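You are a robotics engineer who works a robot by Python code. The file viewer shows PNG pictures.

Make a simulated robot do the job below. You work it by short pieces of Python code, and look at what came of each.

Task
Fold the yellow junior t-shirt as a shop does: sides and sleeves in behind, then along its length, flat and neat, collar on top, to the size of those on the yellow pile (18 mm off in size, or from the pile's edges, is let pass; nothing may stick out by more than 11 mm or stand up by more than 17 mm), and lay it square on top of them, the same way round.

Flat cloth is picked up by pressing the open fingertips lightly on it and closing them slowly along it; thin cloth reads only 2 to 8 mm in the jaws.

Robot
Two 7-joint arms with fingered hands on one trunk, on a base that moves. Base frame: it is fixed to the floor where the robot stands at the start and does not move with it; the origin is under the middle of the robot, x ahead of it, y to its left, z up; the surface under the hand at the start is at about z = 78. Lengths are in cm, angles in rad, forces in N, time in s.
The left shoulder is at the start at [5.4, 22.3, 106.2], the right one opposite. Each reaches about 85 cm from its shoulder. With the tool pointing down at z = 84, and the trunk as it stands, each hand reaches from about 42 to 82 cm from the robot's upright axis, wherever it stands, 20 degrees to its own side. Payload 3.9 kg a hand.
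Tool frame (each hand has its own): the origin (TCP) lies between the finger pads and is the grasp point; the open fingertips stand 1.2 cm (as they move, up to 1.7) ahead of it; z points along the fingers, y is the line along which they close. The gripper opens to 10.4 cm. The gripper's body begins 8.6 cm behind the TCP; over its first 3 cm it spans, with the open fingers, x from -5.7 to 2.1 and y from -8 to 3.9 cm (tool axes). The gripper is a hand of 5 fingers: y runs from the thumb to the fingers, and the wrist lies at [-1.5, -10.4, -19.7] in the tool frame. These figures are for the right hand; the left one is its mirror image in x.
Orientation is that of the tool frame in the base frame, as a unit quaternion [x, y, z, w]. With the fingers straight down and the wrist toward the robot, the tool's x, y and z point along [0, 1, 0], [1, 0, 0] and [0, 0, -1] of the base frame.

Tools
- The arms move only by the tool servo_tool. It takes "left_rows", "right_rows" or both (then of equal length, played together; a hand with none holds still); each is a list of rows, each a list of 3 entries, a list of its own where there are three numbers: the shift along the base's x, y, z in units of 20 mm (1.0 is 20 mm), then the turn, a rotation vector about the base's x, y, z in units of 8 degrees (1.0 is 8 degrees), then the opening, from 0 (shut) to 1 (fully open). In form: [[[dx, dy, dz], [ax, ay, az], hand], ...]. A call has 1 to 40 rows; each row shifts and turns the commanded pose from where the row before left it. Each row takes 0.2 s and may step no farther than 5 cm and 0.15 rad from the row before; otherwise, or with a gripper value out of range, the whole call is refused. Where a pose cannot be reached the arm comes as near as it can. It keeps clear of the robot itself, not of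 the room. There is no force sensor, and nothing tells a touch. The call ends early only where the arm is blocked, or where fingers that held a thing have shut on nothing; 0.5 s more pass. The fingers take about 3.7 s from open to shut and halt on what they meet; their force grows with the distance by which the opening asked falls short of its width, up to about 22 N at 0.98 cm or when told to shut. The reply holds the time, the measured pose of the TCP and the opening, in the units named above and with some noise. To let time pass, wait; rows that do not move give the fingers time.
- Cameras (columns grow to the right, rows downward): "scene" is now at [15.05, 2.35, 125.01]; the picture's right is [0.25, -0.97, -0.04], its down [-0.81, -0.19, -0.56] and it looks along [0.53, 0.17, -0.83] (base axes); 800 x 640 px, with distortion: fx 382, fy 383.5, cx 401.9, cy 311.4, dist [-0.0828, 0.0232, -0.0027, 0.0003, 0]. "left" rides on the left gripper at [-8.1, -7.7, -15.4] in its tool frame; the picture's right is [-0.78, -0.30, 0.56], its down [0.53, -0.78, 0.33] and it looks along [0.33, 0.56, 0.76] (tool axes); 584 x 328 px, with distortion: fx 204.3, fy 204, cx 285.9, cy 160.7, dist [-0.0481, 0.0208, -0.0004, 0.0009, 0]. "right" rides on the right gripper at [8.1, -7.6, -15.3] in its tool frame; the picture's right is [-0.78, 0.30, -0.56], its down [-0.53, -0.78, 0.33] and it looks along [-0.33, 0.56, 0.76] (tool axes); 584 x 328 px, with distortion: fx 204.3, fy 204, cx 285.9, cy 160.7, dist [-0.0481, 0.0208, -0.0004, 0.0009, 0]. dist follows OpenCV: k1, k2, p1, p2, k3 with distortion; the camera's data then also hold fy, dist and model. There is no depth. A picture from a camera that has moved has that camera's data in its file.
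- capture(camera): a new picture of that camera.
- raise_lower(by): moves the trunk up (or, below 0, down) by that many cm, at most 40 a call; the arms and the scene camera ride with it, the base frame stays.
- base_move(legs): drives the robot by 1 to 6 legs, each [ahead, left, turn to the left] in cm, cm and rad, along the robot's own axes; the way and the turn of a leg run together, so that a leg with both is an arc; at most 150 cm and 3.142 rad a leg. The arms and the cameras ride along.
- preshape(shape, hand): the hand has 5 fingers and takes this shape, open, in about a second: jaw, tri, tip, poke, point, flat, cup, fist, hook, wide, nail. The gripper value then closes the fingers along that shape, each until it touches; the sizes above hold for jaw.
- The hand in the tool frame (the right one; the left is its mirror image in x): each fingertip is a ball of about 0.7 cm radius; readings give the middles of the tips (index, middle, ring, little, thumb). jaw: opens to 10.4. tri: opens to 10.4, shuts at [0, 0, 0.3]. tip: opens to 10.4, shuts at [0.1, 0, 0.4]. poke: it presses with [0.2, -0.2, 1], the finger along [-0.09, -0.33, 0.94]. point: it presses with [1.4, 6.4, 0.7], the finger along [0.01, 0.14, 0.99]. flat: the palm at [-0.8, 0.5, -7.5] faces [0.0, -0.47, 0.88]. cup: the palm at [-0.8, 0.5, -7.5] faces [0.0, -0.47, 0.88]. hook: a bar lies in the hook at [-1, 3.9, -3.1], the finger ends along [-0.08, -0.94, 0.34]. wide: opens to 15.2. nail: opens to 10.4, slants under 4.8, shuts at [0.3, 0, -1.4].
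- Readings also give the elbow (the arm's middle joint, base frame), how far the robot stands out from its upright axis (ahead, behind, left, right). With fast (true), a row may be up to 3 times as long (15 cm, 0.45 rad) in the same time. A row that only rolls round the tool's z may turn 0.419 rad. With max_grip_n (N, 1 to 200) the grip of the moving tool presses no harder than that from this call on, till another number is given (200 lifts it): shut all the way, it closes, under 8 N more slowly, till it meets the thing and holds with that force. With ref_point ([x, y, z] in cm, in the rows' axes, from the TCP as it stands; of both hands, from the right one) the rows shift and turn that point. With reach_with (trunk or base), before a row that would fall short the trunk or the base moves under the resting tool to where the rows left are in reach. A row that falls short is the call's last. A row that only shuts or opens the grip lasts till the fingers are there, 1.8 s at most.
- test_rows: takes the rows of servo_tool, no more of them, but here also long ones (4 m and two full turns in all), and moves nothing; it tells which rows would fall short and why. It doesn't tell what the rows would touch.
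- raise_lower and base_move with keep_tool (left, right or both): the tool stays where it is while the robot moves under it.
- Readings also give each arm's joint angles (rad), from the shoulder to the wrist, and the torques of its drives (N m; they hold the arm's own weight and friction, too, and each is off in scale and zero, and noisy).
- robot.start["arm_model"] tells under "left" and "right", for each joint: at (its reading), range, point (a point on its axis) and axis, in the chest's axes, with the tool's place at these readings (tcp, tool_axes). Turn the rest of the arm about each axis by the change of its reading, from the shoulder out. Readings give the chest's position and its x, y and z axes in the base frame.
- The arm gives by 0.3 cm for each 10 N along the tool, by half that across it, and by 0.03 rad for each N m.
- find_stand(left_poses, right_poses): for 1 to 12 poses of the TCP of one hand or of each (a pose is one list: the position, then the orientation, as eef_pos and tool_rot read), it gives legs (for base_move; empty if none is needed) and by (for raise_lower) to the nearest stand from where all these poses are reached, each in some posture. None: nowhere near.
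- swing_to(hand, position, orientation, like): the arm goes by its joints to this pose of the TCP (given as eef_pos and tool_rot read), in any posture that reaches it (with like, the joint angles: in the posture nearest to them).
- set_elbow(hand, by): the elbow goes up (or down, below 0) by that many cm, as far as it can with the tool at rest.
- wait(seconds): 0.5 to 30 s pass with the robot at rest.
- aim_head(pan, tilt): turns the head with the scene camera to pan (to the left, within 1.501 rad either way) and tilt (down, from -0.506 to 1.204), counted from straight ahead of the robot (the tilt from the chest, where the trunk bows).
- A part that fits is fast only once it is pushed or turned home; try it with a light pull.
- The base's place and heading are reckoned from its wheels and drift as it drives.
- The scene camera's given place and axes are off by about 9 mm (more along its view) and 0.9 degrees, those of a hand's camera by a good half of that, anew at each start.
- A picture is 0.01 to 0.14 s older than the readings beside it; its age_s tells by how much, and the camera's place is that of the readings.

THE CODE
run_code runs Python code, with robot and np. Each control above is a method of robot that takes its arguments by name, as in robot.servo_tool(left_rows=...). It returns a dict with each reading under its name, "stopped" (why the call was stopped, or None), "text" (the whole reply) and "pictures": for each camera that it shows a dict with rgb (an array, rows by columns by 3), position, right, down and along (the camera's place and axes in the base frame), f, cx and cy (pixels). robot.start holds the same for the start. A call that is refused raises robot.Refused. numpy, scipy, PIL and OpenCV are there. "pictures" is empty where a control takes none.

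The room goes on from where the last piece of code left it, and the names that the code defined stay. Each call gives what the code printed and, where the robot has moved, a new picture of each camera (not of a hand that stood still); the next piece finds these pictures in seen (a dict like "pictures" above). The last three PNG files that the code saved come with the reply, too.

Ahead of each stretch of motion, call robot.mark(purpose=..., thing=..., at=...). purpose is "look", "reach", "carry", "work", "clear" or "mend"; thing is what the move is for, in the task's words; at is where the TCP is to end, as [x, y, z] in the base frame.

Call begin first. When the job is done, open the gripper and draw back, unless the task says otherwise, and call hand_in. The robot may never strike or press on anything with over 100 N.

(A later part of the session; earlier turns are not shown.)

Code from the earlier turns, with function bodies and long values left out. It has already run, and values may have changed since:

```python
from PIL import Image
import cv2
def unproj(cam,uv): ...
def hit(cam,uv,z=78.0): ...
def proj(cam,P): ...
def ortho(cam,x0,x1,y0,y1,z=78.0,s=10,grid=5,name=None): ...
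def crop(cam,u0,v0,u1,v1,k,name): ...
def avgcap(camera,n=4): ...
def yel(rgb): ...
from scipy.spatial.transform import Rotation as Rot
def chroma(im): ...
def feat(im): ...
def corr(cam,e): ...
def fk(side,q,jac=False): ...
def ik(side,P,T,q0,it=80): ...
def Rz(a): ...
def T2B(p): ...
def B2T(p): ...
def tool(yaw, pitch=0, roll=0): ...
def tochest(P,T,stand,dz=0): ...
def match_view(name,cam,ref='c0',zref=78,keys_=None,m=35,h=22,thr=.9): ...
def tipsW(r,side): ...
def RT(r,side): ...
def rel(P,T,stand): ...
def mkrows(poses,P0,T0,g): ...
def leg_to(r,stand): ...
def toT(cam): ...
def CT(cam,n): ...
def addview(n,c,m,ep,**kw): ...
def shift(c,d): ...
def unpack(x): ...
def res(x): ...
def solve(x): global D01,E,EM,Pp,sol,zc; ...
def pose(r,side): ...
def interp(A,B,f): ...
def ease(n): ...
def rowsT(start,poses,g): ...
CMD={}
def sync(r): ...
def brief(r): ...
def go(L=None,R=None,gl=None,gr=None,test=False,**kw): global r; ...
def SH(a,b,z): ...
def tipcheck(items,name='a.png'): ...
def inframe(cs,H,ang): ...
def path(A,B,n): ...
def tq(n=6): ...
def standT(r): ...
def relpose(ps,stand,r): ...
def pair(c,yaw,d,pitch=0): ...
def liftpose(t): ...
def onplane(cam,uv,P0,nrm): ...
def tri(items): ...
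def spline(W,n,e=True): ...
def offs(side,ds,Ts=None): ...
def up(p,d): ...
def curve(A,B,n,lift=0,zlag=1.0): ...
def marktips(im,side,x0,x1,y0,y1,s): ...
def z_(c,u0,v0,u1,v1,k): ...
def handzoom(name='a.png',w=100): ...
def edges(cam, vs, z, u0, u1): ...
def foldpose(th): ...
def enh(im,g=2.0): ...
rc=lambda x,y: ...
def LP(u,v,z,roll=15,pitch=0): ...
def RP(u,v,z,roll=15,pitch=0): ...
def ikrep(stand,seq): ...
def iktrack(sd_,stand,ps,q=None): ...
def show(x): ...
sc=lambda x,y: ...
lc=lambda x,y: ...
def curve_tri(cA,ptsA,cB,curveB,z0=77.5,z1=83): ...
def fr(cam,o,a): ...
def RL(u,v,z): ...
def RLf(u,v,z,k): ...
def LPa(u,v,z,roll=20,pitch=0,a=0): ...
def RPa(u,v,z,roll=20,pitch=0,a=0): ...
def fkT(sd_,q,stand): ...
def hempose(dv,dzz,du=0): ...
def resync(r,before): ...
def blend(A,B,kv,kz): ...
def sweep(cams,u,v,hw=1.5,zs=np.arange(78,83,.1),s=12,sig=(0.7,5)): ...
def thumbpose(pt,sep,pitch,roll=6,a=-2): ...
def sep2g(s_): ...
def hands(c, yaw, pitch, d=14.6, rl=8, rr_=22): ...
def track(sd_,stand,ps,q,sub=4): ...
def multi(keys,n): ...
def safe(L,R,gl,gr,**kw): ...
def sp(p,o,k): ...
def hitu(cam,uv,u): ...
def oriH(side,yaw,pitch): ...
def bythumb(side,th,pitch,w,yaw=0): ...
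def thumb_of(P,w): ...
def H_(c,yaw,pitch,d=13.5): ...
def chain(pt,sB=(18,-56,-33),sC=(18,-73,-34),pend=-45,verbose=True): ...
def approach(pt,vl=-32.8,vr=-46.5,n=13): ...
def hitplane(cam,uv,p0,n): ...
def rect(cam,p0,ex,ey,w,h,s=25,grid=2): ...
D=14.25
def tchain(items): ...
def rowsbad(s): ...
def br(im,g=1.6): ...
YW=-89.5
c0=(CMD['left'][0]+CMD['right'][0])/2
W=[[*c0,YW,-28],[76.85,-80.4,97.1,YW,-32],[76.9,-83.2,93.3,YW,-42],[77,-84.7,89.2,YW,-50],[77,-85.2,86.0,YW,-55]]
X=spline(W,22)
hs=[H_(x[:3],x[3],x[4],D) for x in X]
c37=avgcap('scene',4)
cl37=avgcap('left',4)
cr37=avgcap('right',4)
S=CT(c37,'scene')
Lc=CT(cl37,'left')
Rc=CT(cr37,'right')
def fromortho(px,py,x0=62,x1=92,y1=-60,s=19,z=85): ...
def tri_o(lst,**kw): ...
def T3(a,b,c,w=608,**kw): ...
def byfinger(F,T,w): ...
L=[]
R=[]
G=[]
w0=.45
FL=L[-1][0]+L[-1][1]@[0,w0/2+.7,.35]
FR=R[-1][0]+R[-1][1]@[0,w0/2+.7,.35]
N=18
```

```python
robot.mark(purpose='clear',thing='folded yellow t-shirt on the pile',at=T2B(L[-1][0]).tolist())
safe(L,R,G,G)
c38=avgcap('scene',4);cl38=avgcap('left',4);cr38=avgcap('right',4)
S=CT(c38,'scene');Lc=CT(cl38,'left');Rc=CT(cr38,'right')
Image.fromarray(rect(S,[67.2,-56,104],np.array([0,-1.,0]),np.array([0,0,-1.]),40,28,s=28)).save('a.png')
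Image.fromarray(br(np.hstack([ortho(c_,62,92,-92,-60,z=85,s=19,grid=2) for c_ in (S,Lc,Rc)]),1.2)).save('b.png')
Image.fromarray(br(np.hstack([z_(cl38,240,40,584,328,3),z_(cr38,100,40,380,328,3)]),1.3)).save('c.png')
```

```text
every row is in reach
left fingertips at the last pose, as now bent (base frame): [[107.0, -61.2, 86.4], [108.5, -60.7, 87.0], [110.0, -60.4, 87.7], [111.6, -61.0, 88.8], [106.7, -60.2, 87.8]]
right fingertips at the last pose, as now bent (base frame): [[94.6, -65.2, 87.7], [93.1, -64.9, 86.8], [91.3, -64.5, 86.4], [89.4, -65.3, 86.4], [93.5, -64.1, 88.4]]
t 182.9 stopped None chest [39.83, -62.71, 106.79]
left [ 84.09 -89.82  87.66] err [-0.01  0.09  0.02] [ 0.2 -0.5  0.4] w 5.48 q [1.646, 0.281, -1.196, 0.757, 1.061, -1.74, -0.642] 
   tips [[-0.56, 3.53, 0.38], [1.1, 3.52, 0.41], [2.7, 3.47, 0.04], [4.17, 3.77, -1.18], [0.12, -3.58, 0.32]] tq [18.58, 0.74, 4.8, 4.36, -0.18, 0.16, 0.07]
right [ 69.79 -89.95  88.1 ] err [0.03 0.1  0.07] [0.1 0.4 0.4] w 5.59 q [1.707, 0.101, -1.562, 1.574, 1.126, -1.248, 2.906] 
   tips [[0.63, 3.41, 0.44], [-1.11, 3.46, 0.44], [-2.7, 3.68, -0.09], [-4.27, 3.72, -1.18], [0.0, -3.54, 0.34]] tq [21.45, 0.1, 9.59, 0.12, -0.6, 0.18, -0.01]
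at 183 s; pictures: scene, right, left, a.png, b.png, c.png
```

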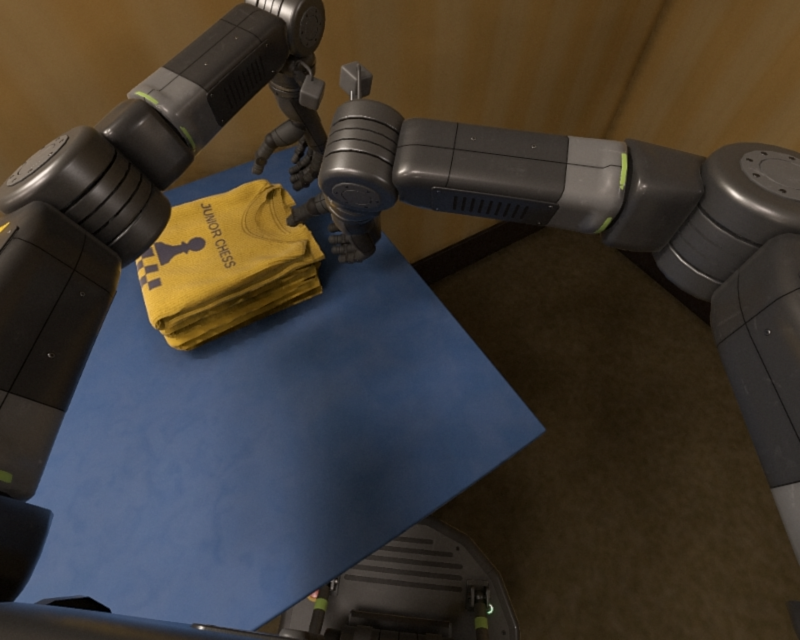

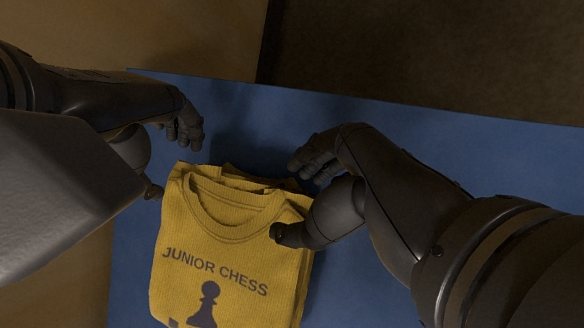

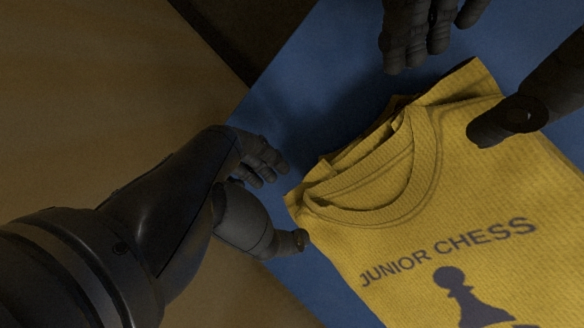

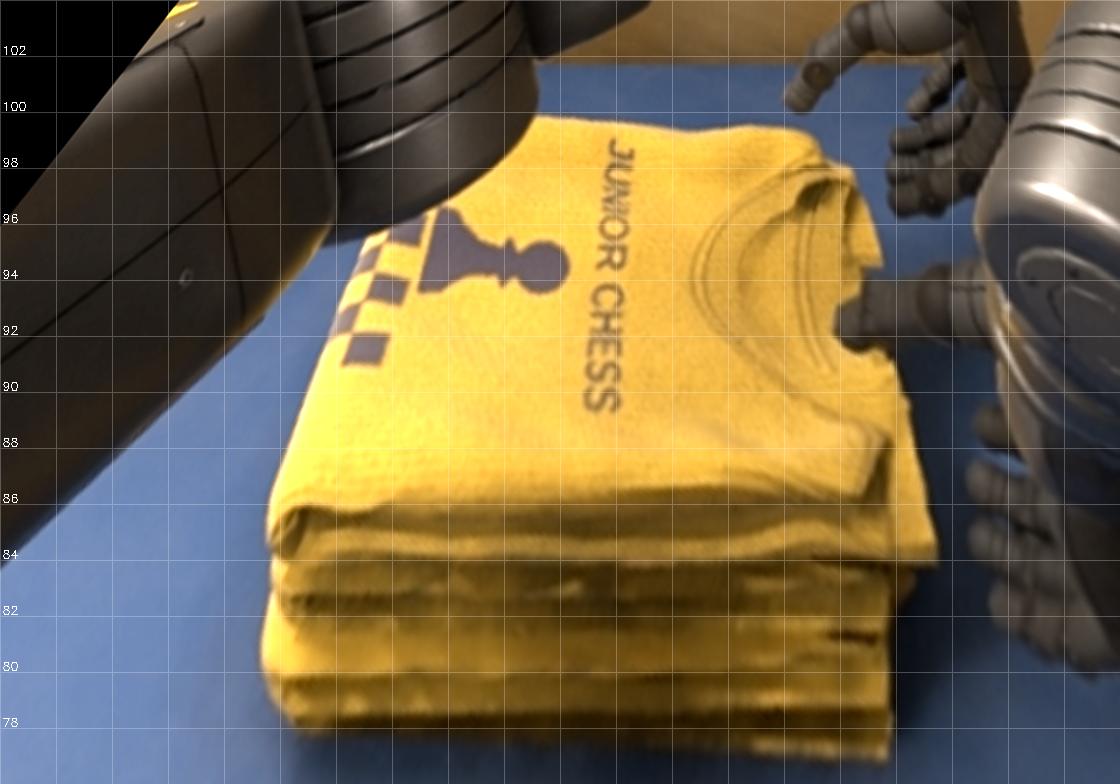

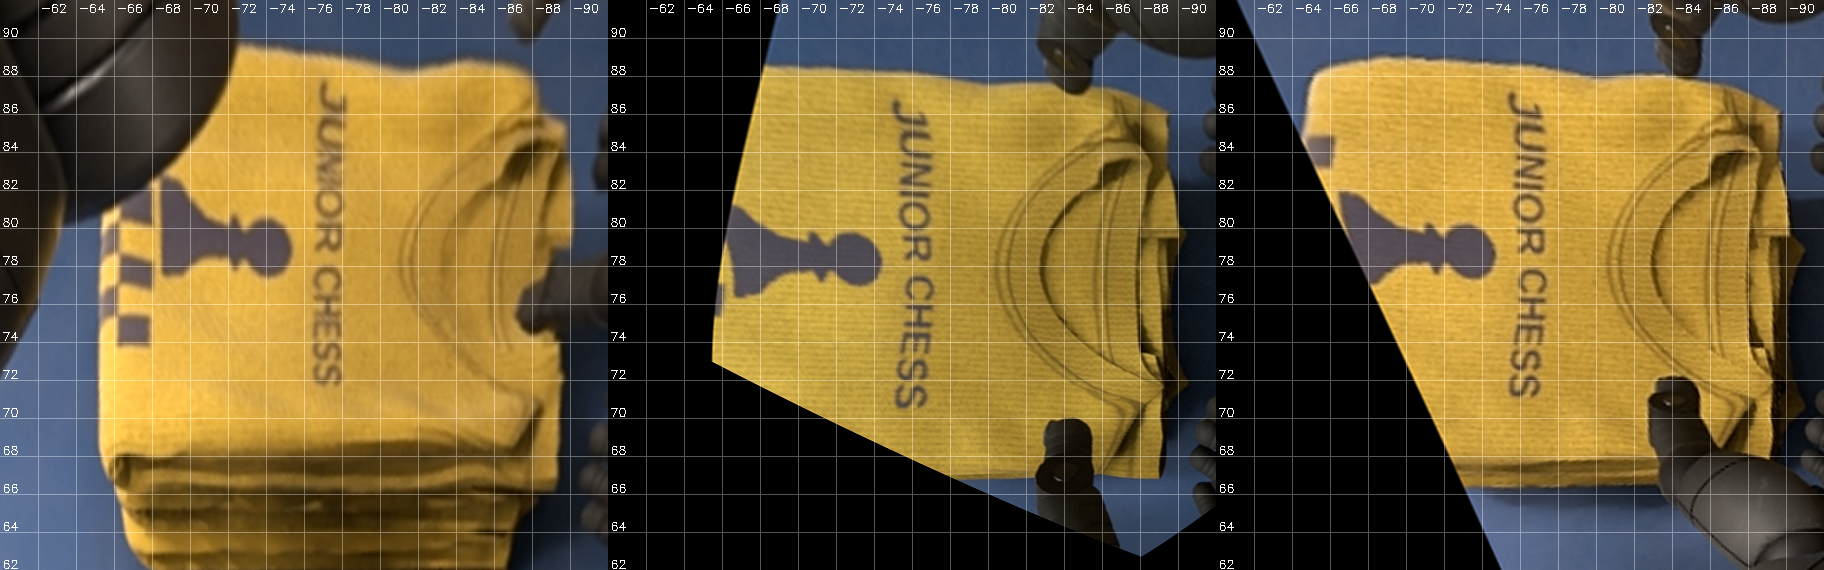

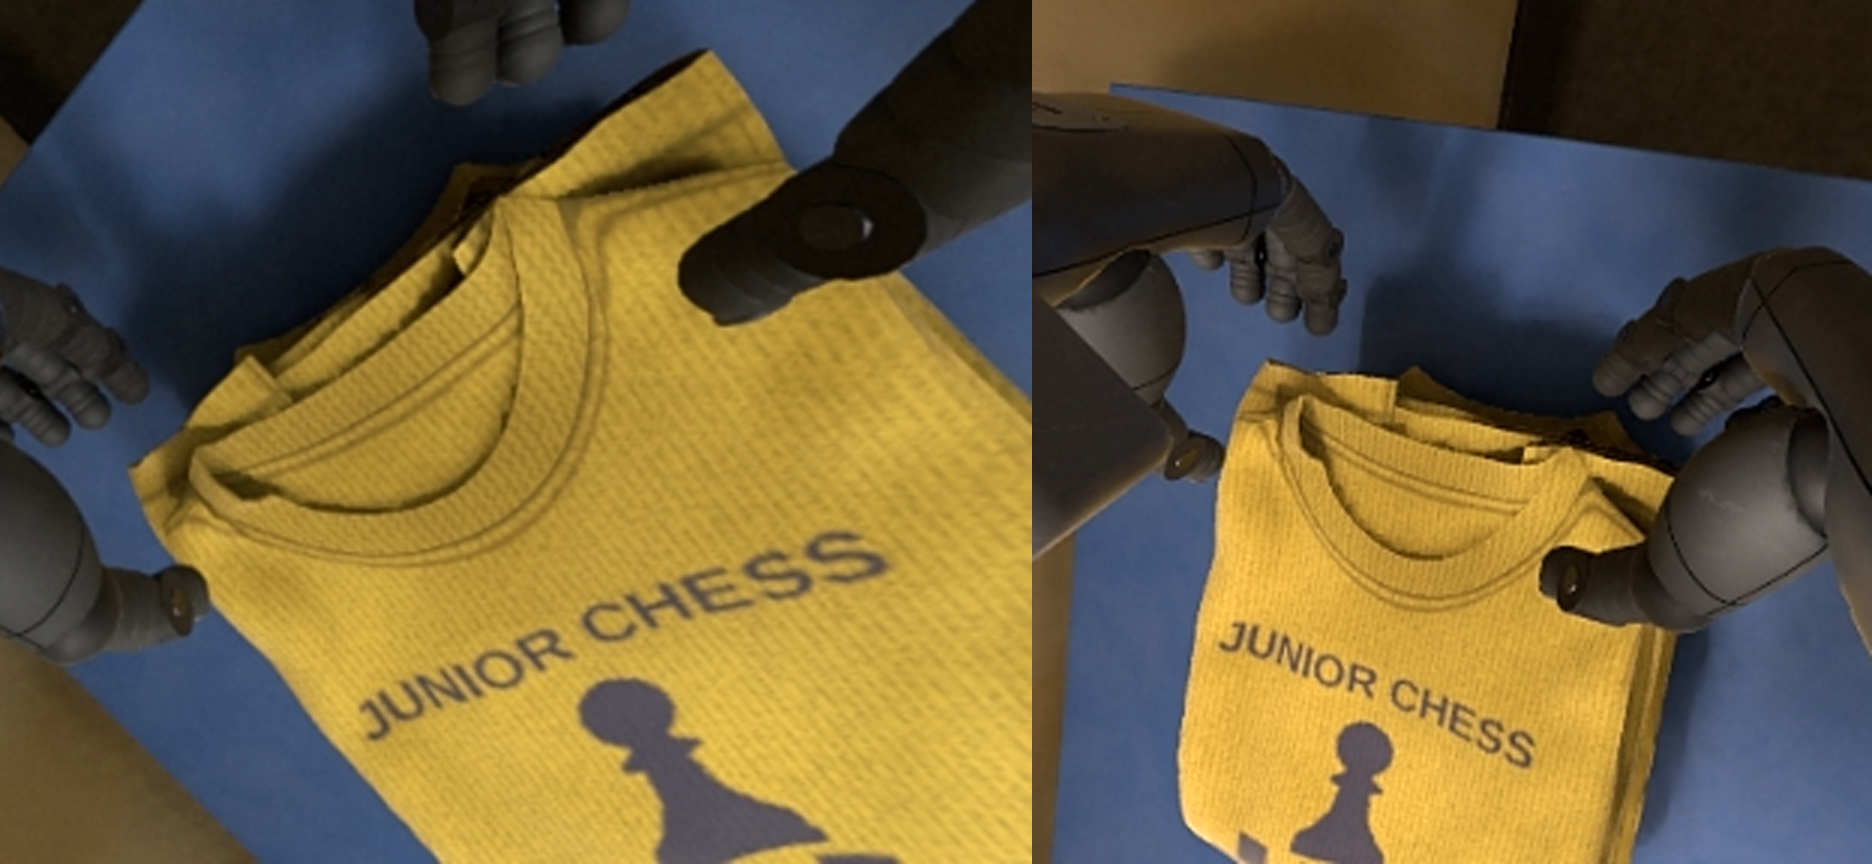

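```python
c38=avgcap('scene',8);cl38=avgcap('left',8);cr38=avgcap('right',8)
S=CT(c38,'scene');Lc=CT(cl38,'left');Rc=CT(cr38,'right')
kw=dict(x0=64,x1=90,y1=-78,s=45,z=85)
ims=[br(ortho(c_,64,90,-91,-78,z=85,s=45,grid=2),1.25) for c_ in (S,Lc,Rc)]
Image.fromarray(np.hstack(ims)).save('a.png');print(ims[0].shape)
print(S['position'],Lc['position'],Rc['position'])
Image.fromarray(br(z_(c38,125,165,345,360,7),1.3)).save('b.png')
```

```text
(1170, 585, 3)
[ 29.595 -79.478 124.788] [ 72.459 -93.186 102.981] [ 66.401 -95.489 107.054]
at 183 s; pictures: a.png, b.png
```

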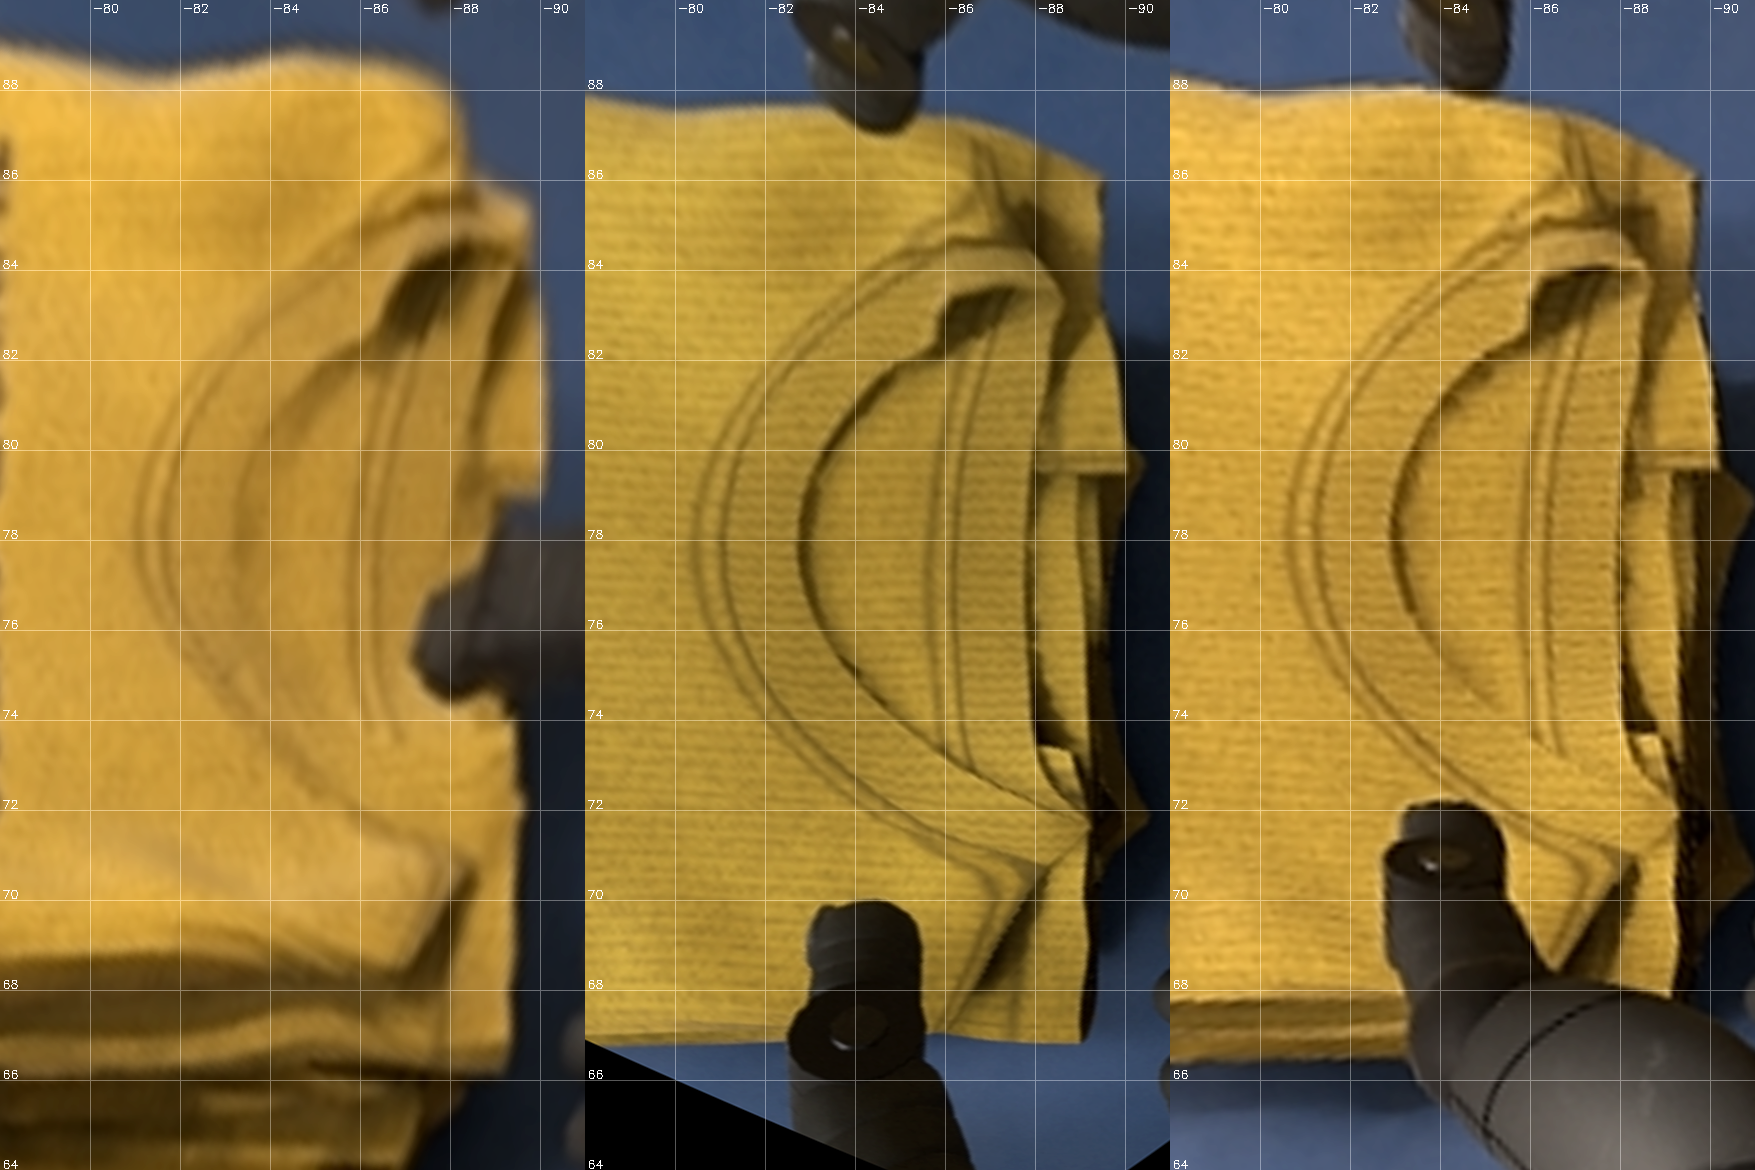

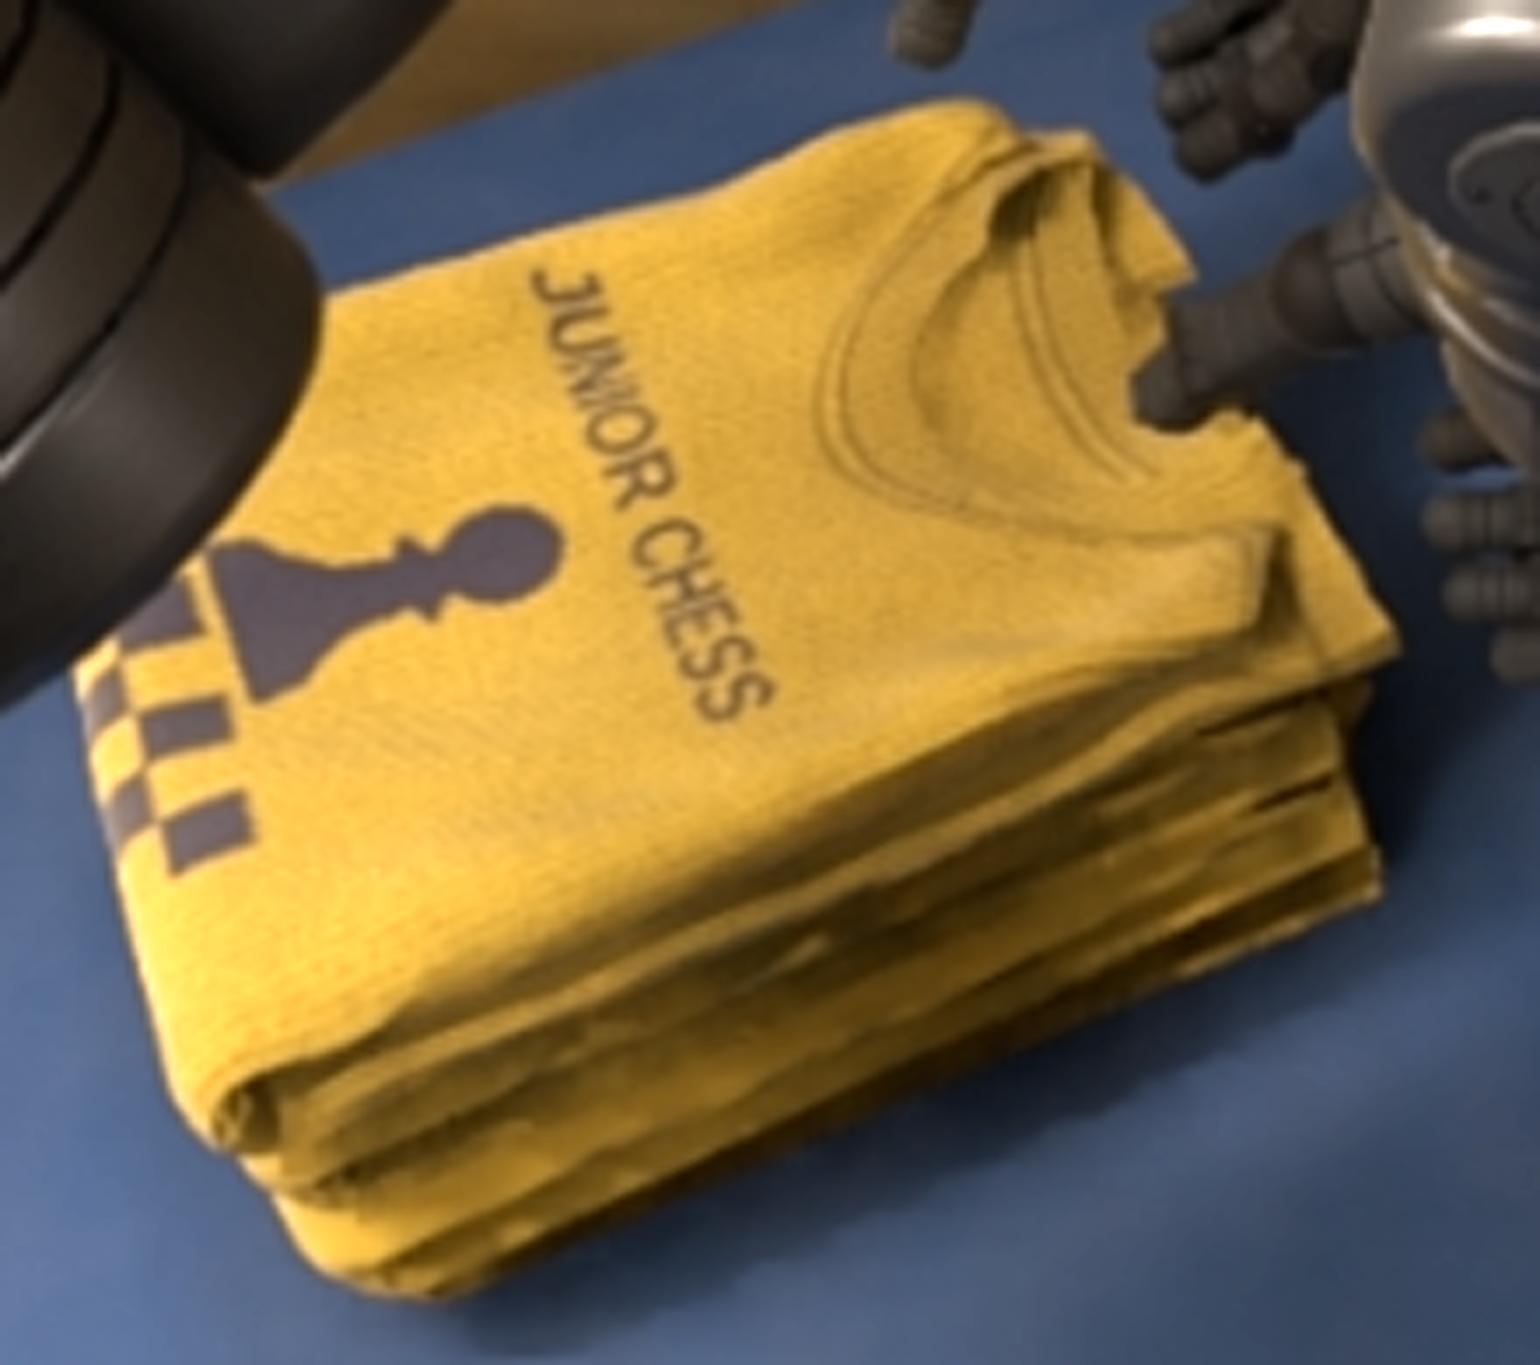

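```python
kw=dict(x0=64,x1=90,y1=-78,s=45,z=85,w=585)
for n_,a,b,c in [('hem near',(508,1072),(1082,1041),None),('flapL',(541,494),(1125,473),(1720,468)),('hem far',None,(1102,177),(1699,176)),
 ('collarFar',(530,205),(1060,295),(1647,270)),('collarNear',(524,802),(1090,824),(1678,806)),('collar seam near',(476,868),(1048,865),(1636,860)),
 ('collar hump',(440,238),(975,290),(1575,272)),('collar low',(135,535),(694,545),(1287,535)),('shoulder near',(400,985),(940,1040),None),('shoulder far',(445,60),(975,135),(1565,118)),('flapR',None,(1040,746),(1630,735))]:
    print(n_,T3(a,b,c,**kw))
kw=dict(x0=62,x1=92,y1=-60,s=19,z=85,w=608)
print('pawn head',T3((271,247),(857,259),(1472,252),**kw),'J',T3((334,90),(903,103),(1517,96),**kw),'S',T3((326,383),(910,407),(1524,397),**kw),'base',T3((162,275),(734,295),None,**kw))
from scipy.ndimage import uniform_filter,gaussian_filter
def sweep(cams,u0,u1,v0,v1,zs,s=10,win=17):
    sc=[]
    for z in zs:
        I=[];V=[]
        for c_ in cams:
            im=ortho(c_,u0,u1,v0,v1,z=z,s=s,grid=0).astype('f4');g=np.log(im[...,0]+im[...,1]+10);V.append(im.sum(2)>0)
            g=gaussian_filter(g,1.0)-gaussian_filter(g,7);I.append(g)
        t=0;n=0
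        for i in range(len(I)):
            for j in range(i):
                a,b=I[i],I[j];nc=uniform_filter(a*b,win)/np.sqrt(uniform_filter(a*a,win)*uniform_filter(b*b,win)+1e-9)
                m=uniform_filter((V[i]&V[j]).astype('f4'),win+10)>.99;t=t+nc*m;n=n+m
        sc.append(t/np.maximum(n,1))
    sc=np.array(sc);return np.array(zs)[sc.argmax(0)],sc.max(0)
Z,Q=sweep([S,Lc,Rc],64,90,-91,-63,np.arange(83,89,.1))
np.set_printoptions(linewidth=220)
print('     '+' '.join('%5d'%v for v in range(-66,-90,-2)))
for u in range(87,66,-1):
    i=int((90-u)*10);print('%4d '%u+' '.join(('%5.1f'%Z[i,int((-63-v)*10)] if Q[i,int((-63-v)*10)]>.6 else '    .') for v in range(-66,-90,-2)))
```

```text
hem near (array([ 66.65, -89.19,  84.59]), [[-1.7, 0.1], [-0.8, -3.5]])
flapL (array([ 79.7 , -90.08,  84.57]), [[-0.7, -0.4], [-1.4, -0.8], [1.0, 0.6]])
hem far (array([ 86.62, -89.48,  84.33]), [[-1.0, -0.5], [0.2, 0.9]])
collarFar (array([ 82.09, -89.22,  87.33]), [[0.4, 0.1], [-1.1, -0.0], [0.1, 1.0]])
collarNear (array([ 71.78, -89.45,  85.51]), [[-0.9, -0.4], [-1.9, -0.3], [1.4, 0.3]])
collar seam near (array([ 70.77, -88.44,  85.08]), [[-1.3, -0.3], [-1.0, -1.2], [0.8, -0.2]])
collar hump (array([ 82.61, -87.45,  86.57]), [[-0.3, -0.3], [-1.7, -1.3], [0.4, 1.5]])
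collar low (array([ 77.73, -80.92,  85.48]), [[-0.9, -0.7], [-1.0, -1.2], [0.8, 0.4]])
shoulder near (array([ 67.16, -86.53,  86.1 ]), [[-1.4, -0.1], [-0.6, -3.0]])
shoulder far (array([ 85.37, -87.49,  87.12]), [[0.5, 0.4], [-0.9, 0.0], [-0.2, 1.0]])
flapR (array([ 73.38, -88.43,  85.83]), [[-0.8, -0.6], [-0.1, 0.6]])
pawn head (array([ 78.06, -74.36,  85.91]), [[-0.7, -0.8], [-1.6, -1.5], [0.9, 0.7]]) J (array([ 84.97, -77.6 ,  86.87]), [[-1.3, -1.4], [-0.4, -1.7], [1.3, 0.0]]) S (array([ 70.73, -77.2 ,  86.16]), [[-0.7, -0.5], [-2.4, -1.4], [0.8, 0.7]]) base (array([ 76.06, -68.84,  86.35]), [[-0.8, -0.6], [-0.3, -1.8]])
       -66   -68   -70   -72   -74   -76   -78   -80   -82   -84   -86   -88
  87     .  85.7     .  87.8  85.4  87.7  87.6  87.4  87.1     .  86.8  86.3
  86     .  86.4     .  88.7  86.6  86.6  86.4  85.8  85.8  86.8  85.6     .
  85     .  86.8     .     .  87.3  87.1     .  86.7  86.6  86.8  86.5     .
  84     .     .     .     .  88.1  87.9     .  87.5  87.3  87.5  87.4  87.1
  83     .     .     .     .  84.6  87.1     .  86.3  88.0  84.9  83.8     .
  82  83.7     .     .  84.6  84.6  86.5  88.9  87.2  85.8     .  86.6  86.1
  81     .     .  86.4  85.5  85.7  86.6     .  87.2  86.9     .     .  85.8
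  80     .     .     .  86.6  86.7  87.6     .  87.0  87.7     .  85.4  85.7
  79  84.0     .     .  86.1  85.9  88.9     .     .  88.1  85.5     .  85.5
  78     .     .  85.8  85.9  85.7  85.9     .  86.3  85.7  85.6  85.2     .
  77     .  84.3  84.8  85.9  84.2  86.1     .  86.9  85.6  85.6  88.0     .
  76     .  85.3  85.4  85.6  85.4  86.5     .  85.6     .     .     .     .
  75  84.4     .  86.2  87.0  86.2  86.9     .  85.5  85.7     .     .     .
  74  84.3     .     .     .     .  86.2     .  86.9  85.7  86.8     .     .
  73  83.0     .     .     .     .     .     .  87.0     .     .     .     .
  72     .  83.0  84.4  83.0     .     .     .  87.4     .     .     .  85.2
  71     .     .     .  84.3     .     .     .     .     .     .     .  85.3
  70     .     .     .     .  84.4  85.9     .  86.2     .     .     .  85.4
  69     .     .     .     .  85.4  85.9  86.2  86.1  86.5     .     .  85.5
  68     .     .     .     .  83.4  85.6  85.9  86.0     .     .     .     .
  67     .     .     .     .     .  84.9  84.8  84.6  87.2  87.3     .     .
at 183 s; pictures: none, as the robot has not moved
```

```python
robot.mark(purpose='reach',thing='folded yellow t-shirt on the pile (pat it flat)',at=T2B([78,-85.5,79.5]).tolist())
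r=robot.preshape(shape='flat',hand='right');brief(r);print(r['right_shape'],B2T(tipsW(r,'right')).round(1))
c39=avgcap('scene',3);cl39=avgcap('left',3);cr39=avgcap('right',3)
Image.fromarray(br(z_(c39,260,60,480,320,4),1.6)).save('a.png')
Image.fromarray(br(np.hstack([cv2.resize(cl39['rgb'],None,fx=1.6,fy=1.6),cv2.resize(cr39['rgb'],None,fx=1.6,fy=1.6)]),1.8)).save('b.png')
```

```text
t 183.8 stopped None chest [39.83, -62.71, 106.79]
left [ 84.09 -89.8   87.64] err [-0.02  0.11 -0.  ] [ 0.4 -0.4  0.4] w 5.48 q [1.646, 0.281, -1.197, 0.757, 1.061, -1.74, -0.642] 
   tips [[-0.56, 3.53, 0.38], [1.1, 3.52, 0.41], [2.7, 3.47, 0.04], [4.17, 3.77, -1.18], [0.12, -3.58, 0.32]] tq [19.42, 0.97, 4.82, 4.22, -0.22, 0.16, 0.09]
right [ 69.77 -89.94  88.09] err [0.02 0.11 0.06] [0.1 0.4 0.4] w 9.6 q [1.705, 0.101, -1.562, 1.576, 1.126, -1.248, 2.906] 
   tips [[1.21, 9.5, -2.28], [-0.96, 10.33, -1.65], [-3.14, 9.44, -2.15], [-5.37, 7.42, -3.37], [4.71, 5.26, -4.51]] tq [22.74, -0.72, 9.38, -0.19, -0.7, 0.08, 0.06]
flat [[ 69.3 -98.7  83.6]
 [ 68.1 -98.1  81.7]
 [ 66.  -96.8  81.5]
 [ 63.5 -95.   82.5]
 [ 70.6 -98.2  89.4]]
at 184 s; pictures: scene, right, a.png, b.png
```

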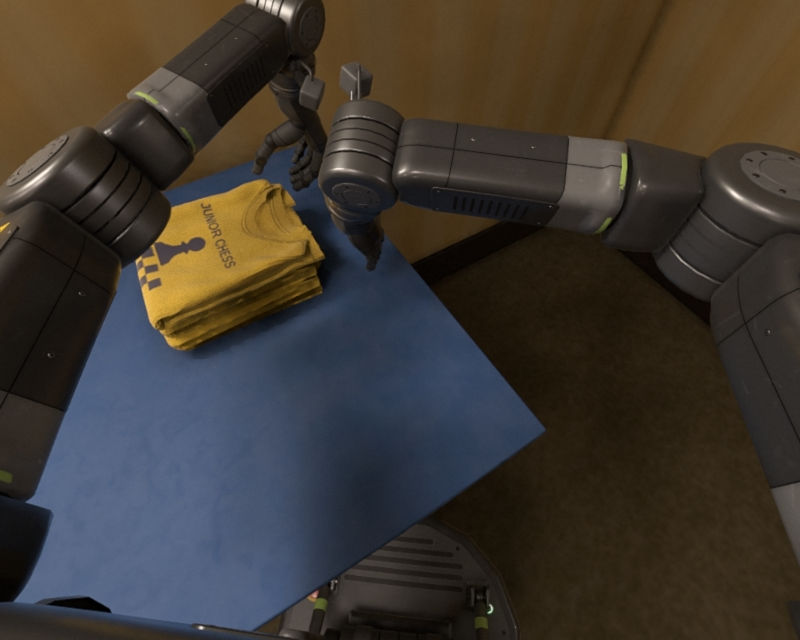

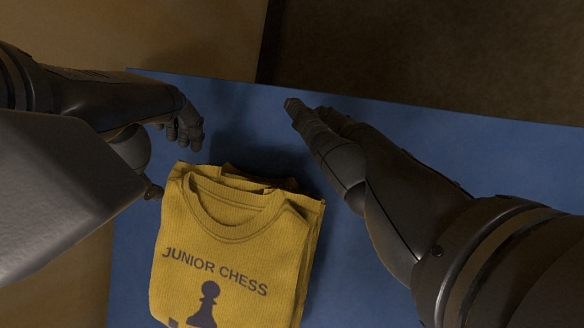

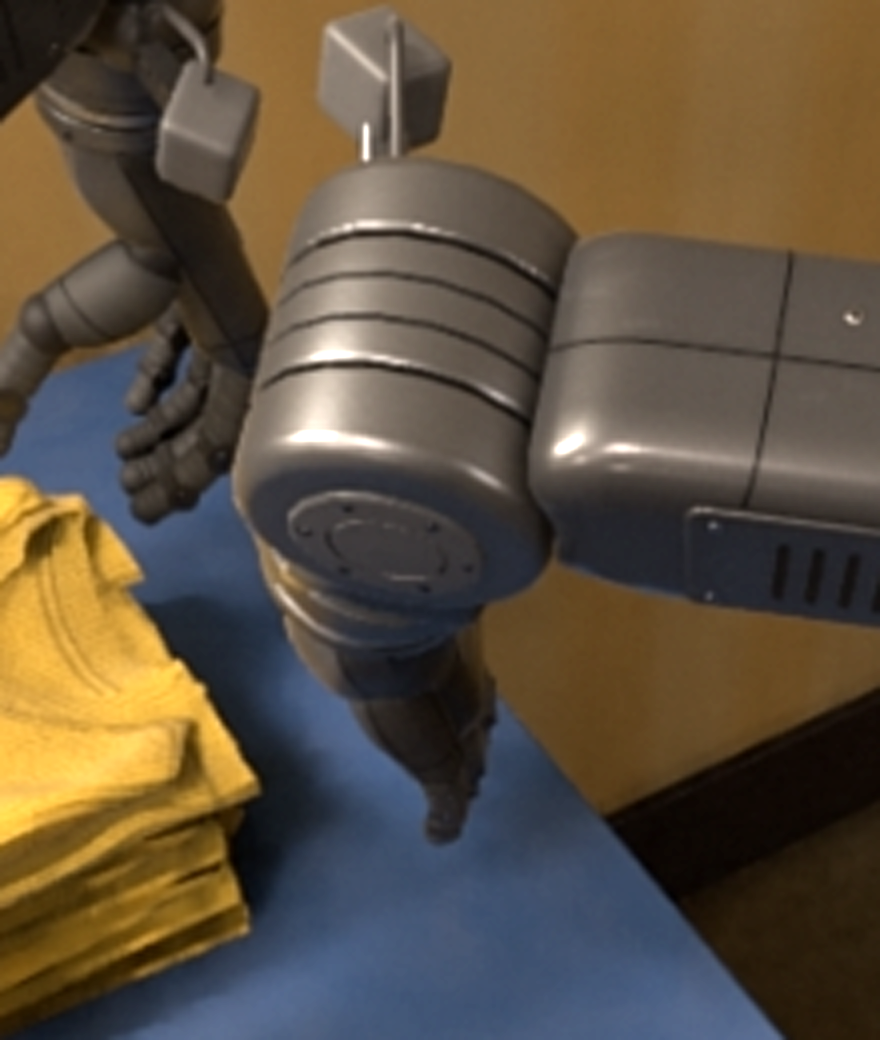

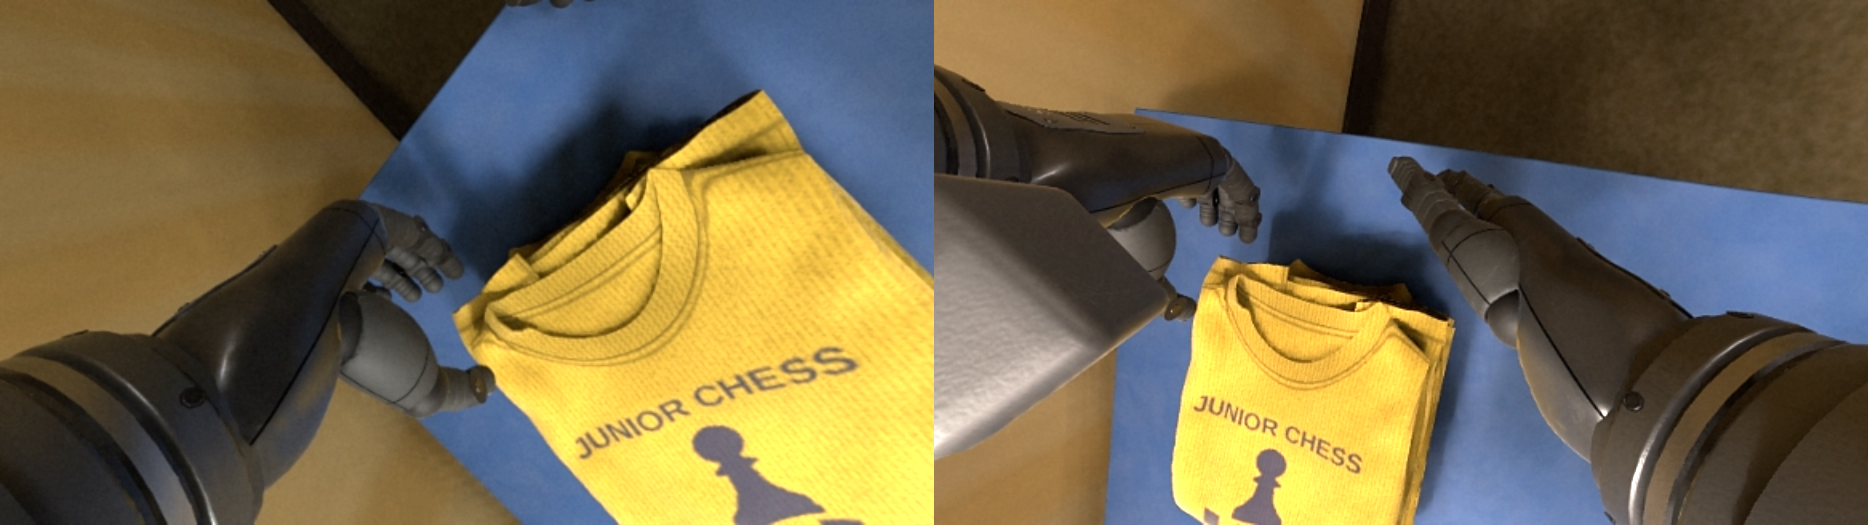

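```python
PALM=np.array([-.8,.5,-7.5]);MID=np.array([-.96,10.33,-1.65]);NRM=np.array([0,-.47,.883])
FT=np.array(r['right_fingertips'])
HP=np.vstack([FT,PALM,[[-4.5,-2,-9],[2,-2,-8],[8.1,-7.6,-15.3],[-1.5,-10.4,-19.7]]])
def patpose(u_tip,v_mid,zpad,yaw=0,pitch=26.5):
    T=tool(yaw,pitch);return (np.array([u_tip,v_mid,zpad+.7])-T@MID,T)
def bypalm(P): return (P[0]+P[1]@PALM,P[1])
def topose(Pp): return (Pp[0]-Pp[1]@PALM,Pp[1])
V3=(-84.6,-76.3,-68.0)
P1=patpose(88.0,V3[0],85.1);print(P1[0],(P1[0]+HP@P1[1].T).round(1))
A0=bypalm(CMD['right']);A1=bypalm(up(P1,4.2));print(A0[0],A1[0],np.degrees(np.linalg.norm(Rot.from_matrix(A1[1]@A0[1].T).as_rotvec())))
n=24;R=[]
for x in ease(n):
    p=interp(A0,A1,x);P=p[0].copy();P[2]+=4.5*np.sin(np.pi*x)**.8 if x<1 else 0
    R.append(topose((P,p[1])))
for i in (3,6,9,12,15,18,21): 
    W_=R[i][0]+HP@R[i][1].T;print(i,W_[W_[:,2].argmin()].round(1),W_[1].round(1),W_[4].round(1))
R+=path(R[-1],P1,7)
Lend=(np.array([84,-55,99.]),oriH('left',-85,-12))
L=multi([CMD['left'],(np.array([84,-88.3,93.5]),oriH('left',YW,-36)),(np.array([84,-78,99]),oriH('left',YW,-26)),Lend],18);L+=[L[-1]]*(len(R)-len(L))
GL=[min(1,.54+.054*(i+1)) for i in range(len(L))];GR=[1]*len(R)
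go(L,R,GL,GR,test=True)
# later pats, coarse
R2=[R[i] for i in (4,8,11,14,17,20,23,30)]+[up(P1,3),patpose(88,V3[1],88),patpose(88,V3[1],85),patpose(88,V3[2],88),patpose(88,V3[2],85),patpose(75,-75,97,yaw=-10,pitch=20)]
L2=[L[i] for i in (4,8,11,14,17,20,23,30)]+[L[-1]]*6
go(L2,R2,[1]*14,[1]*14,test=True)
```

```text
[ 79.492 -83.64   79.714] [[ 87.  -82.4  86. ]
 [ 88.  -84.6  85.8]
 [ 87.  -86.8  85.9]
 [ 84.6 -89.   86. ]
 [ 82.2 -78.9  86.1]
 [ 76.6 -84.4  86.6]
 [ 73.7 -88.1  86.9]
 [ 74.1 -81.6  86. ]
 [ 65.9 -75.5  90. ]
 [ 61.4 -85.1  92.7]]
[ 64.357 -93.971  91.583] [ 76.593 -84.44   90.849] 117.44825992994835
3 [ 68.5 -97.1  84.1] [ 70.7 -98.   84.5] [ 72.7 -96.4  92.2]
6 [ 71.3 -97.   86.4] [ 73.6 -97.4  87.1] [ 74.9 -94.   94.4]
9 [ 71.4 -95.8  88.6] [ 76.9 -96.   89.5] [ 77.  -91.   95.9]
12 [ 75.  -95.1  90.2] [ 80.3 -93.9  91.2] [ 78.9 -87.7  96.3]
15 [ 78.4 -93.7  91.1] [ 83.3 -91.2  92. ] [ 80.3 -84.5  95.5]
18 [ 81.4 -91.9  91.2] [ 85.7 -88.3  91.7] [ 81.3 -81.8  93.8]
21 [ 86.1 -87.9  90.8] [ 87.3 -85.8  90.8] [ 81.9 -79.8  91.7]
every row is in reach
left fingertips at the last pose, as now bent (base frame): [[97.5, -30.4, 97.8], [99.0, -29.8, 98.1], [100.4, -29.4, 98.8], [101.8, -29.5, 100.2], [95.4, -23.8, 99.5]]
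right fingertips at the last pose, as now bent (base frame): [[107.7, -52.3, 86.1], [109.3, -54.1, 86.0], [109.1, -56.5, 85.9], [107.4, -59.3, 86.2], [102.1, -50.4, 86.1]]
right hand would fall short: row 12, 13, 14 (row 12: joint 2 at its end (1 is at the shoulder); short by 7.9 cm and 0.0 rad; the last pose is in reach with the trunk moved by 5.0 cm; with reach_with the robot looks for a place from which the rows are in reach)
left fingertips at the last pose, as now bent (base frame): [[97.5, -30.4, 97.8], [99.0, -29.8, 98.1], [100.5, -29.4, 98.8], [101.8, -29.5, 100.2], [95.4, -23.8, 99.5]]
right fingertips at the last pose, as now bent (base frame): [[92.7, -46.8, 98.1], [94.1, -48.8, 97.8], [93.4, -51.1, 97.9], [91.3, -53.6, 98.4], [87.6, -43.9, 98.7]]
at 184 s; pictures: scene
```

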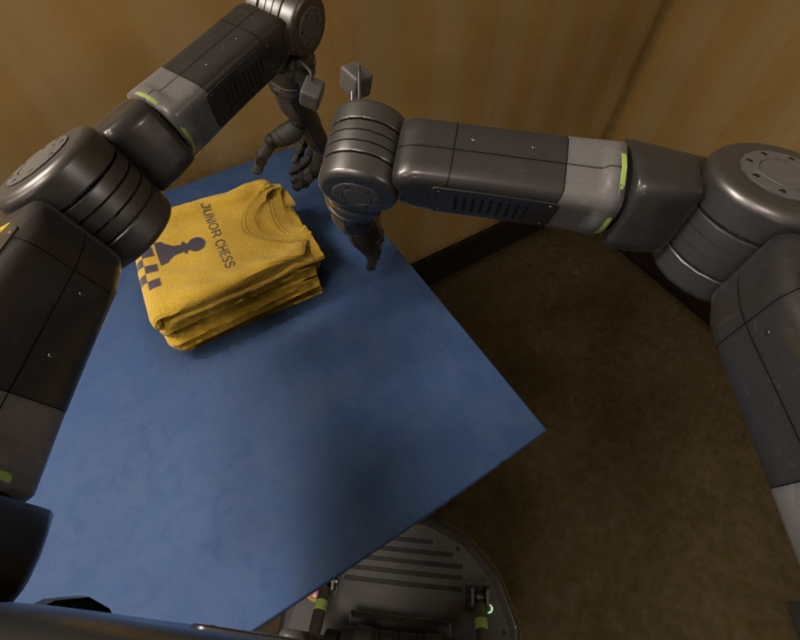

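```python
Rc=CT(cr39,'right');P_,T_=pose(r,'right');ex_=T_[:,0];n_=T_@NRM;f_=T_@np.array([0,.883,.47])
ims=[]
for x_ in (2.5,0):
    p0=P_+T_@PALM+ex_*(x_+.8)-f_*12-n_*5
    X_,Y_=np.meshgrid((np.arange(26*36)+.5)/36,(np.arange(9*36)+.5)/36)
    Pq=p0+X_[...,None]*f_+Y_[...,None]*n_
    uv=proj(Rc,Pq.reshape(-1,3)).reshape(*X_.shape,2).astype('f4');im=br(cv2.remap(Rc['rgb'],uv[...,0],uv[...,1],cv2.INTER_CUBIC),2.2).copy()
    for k in range(-4,4): cv2.line(im,(0,(5+k)*36),(im.shape[1],(5+k)*36),(255,0,0) if k==0 else (150,150,150),1)
    for k in range(-10,14,2): cv2.putText(im,str(k),((12+k)*36,12),0,.45,(255,255,255),1)
    ims.append(im)
Image.fromarray(np.vstack(ims)).save('a.png')
for yw,tip in ((20,(87.5,-67.5)),(30,(87,-67)),(40,(86,-66.5)),(40,(75,-66)),(55,(74,-65))):
    R2=[R[i] for i in (4,8,11,14,17,20,23,30)]+[up(P1,3),patpose(88,V3[1],88,yaw=8),patpose(88,V3[1],85,yaw=8),patpose(*tip,88,yaw=yw),patpose(*tip,85,yaw=yw),patpose(72,-82,97,yaw=0,pitch=20)]
    t=robot.test_rows(left_rows=rowsT(CMD['left'],L2,[1]*14),right_rows=rowsT(CMD['right'],R2,[1]*14));print(yw,tip,t['text'][:150])
```

```text
20 (87.5, -67.5) right hand would fall short: row 13 (row 13: joint 2 at its end (1 is at the shoulder); short by 0.9 cm and 0.0 rad; another posture of the arm reache
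30 (87, -67) every row is in reach
left fingertips at the last pose, as now bent (base frame): [[97.5, -30.4, 97.8], [99.0, -29.8, 98.1], [100.5, -29.4, 98.8], [10
40 (86, -66.5) every row is in reach
left fingertips at the last pose, as now bent (base frame): [[97.5, -30.4, 97.8], [99.0, -29.8, 98.1], [100.5, -29.4, 98.8], [10
40 (75, -66) every row is in reach
left fingertips at the last pose, as now bent (base frame): [[97.5, -30.4, 97.8], [99.0, -29.8, 98.1], [100.5, -29.4, 98.8], [10
55 (74, -65) every row is in reach
left fingertips at the last pose, as now bent (base frame): [[97.5, -30.4, 97.8], [99.0, -29.8, 98.1], [100.5, -29.4, 98.8], [10
at 184 s; pictures: scene, a.png
```

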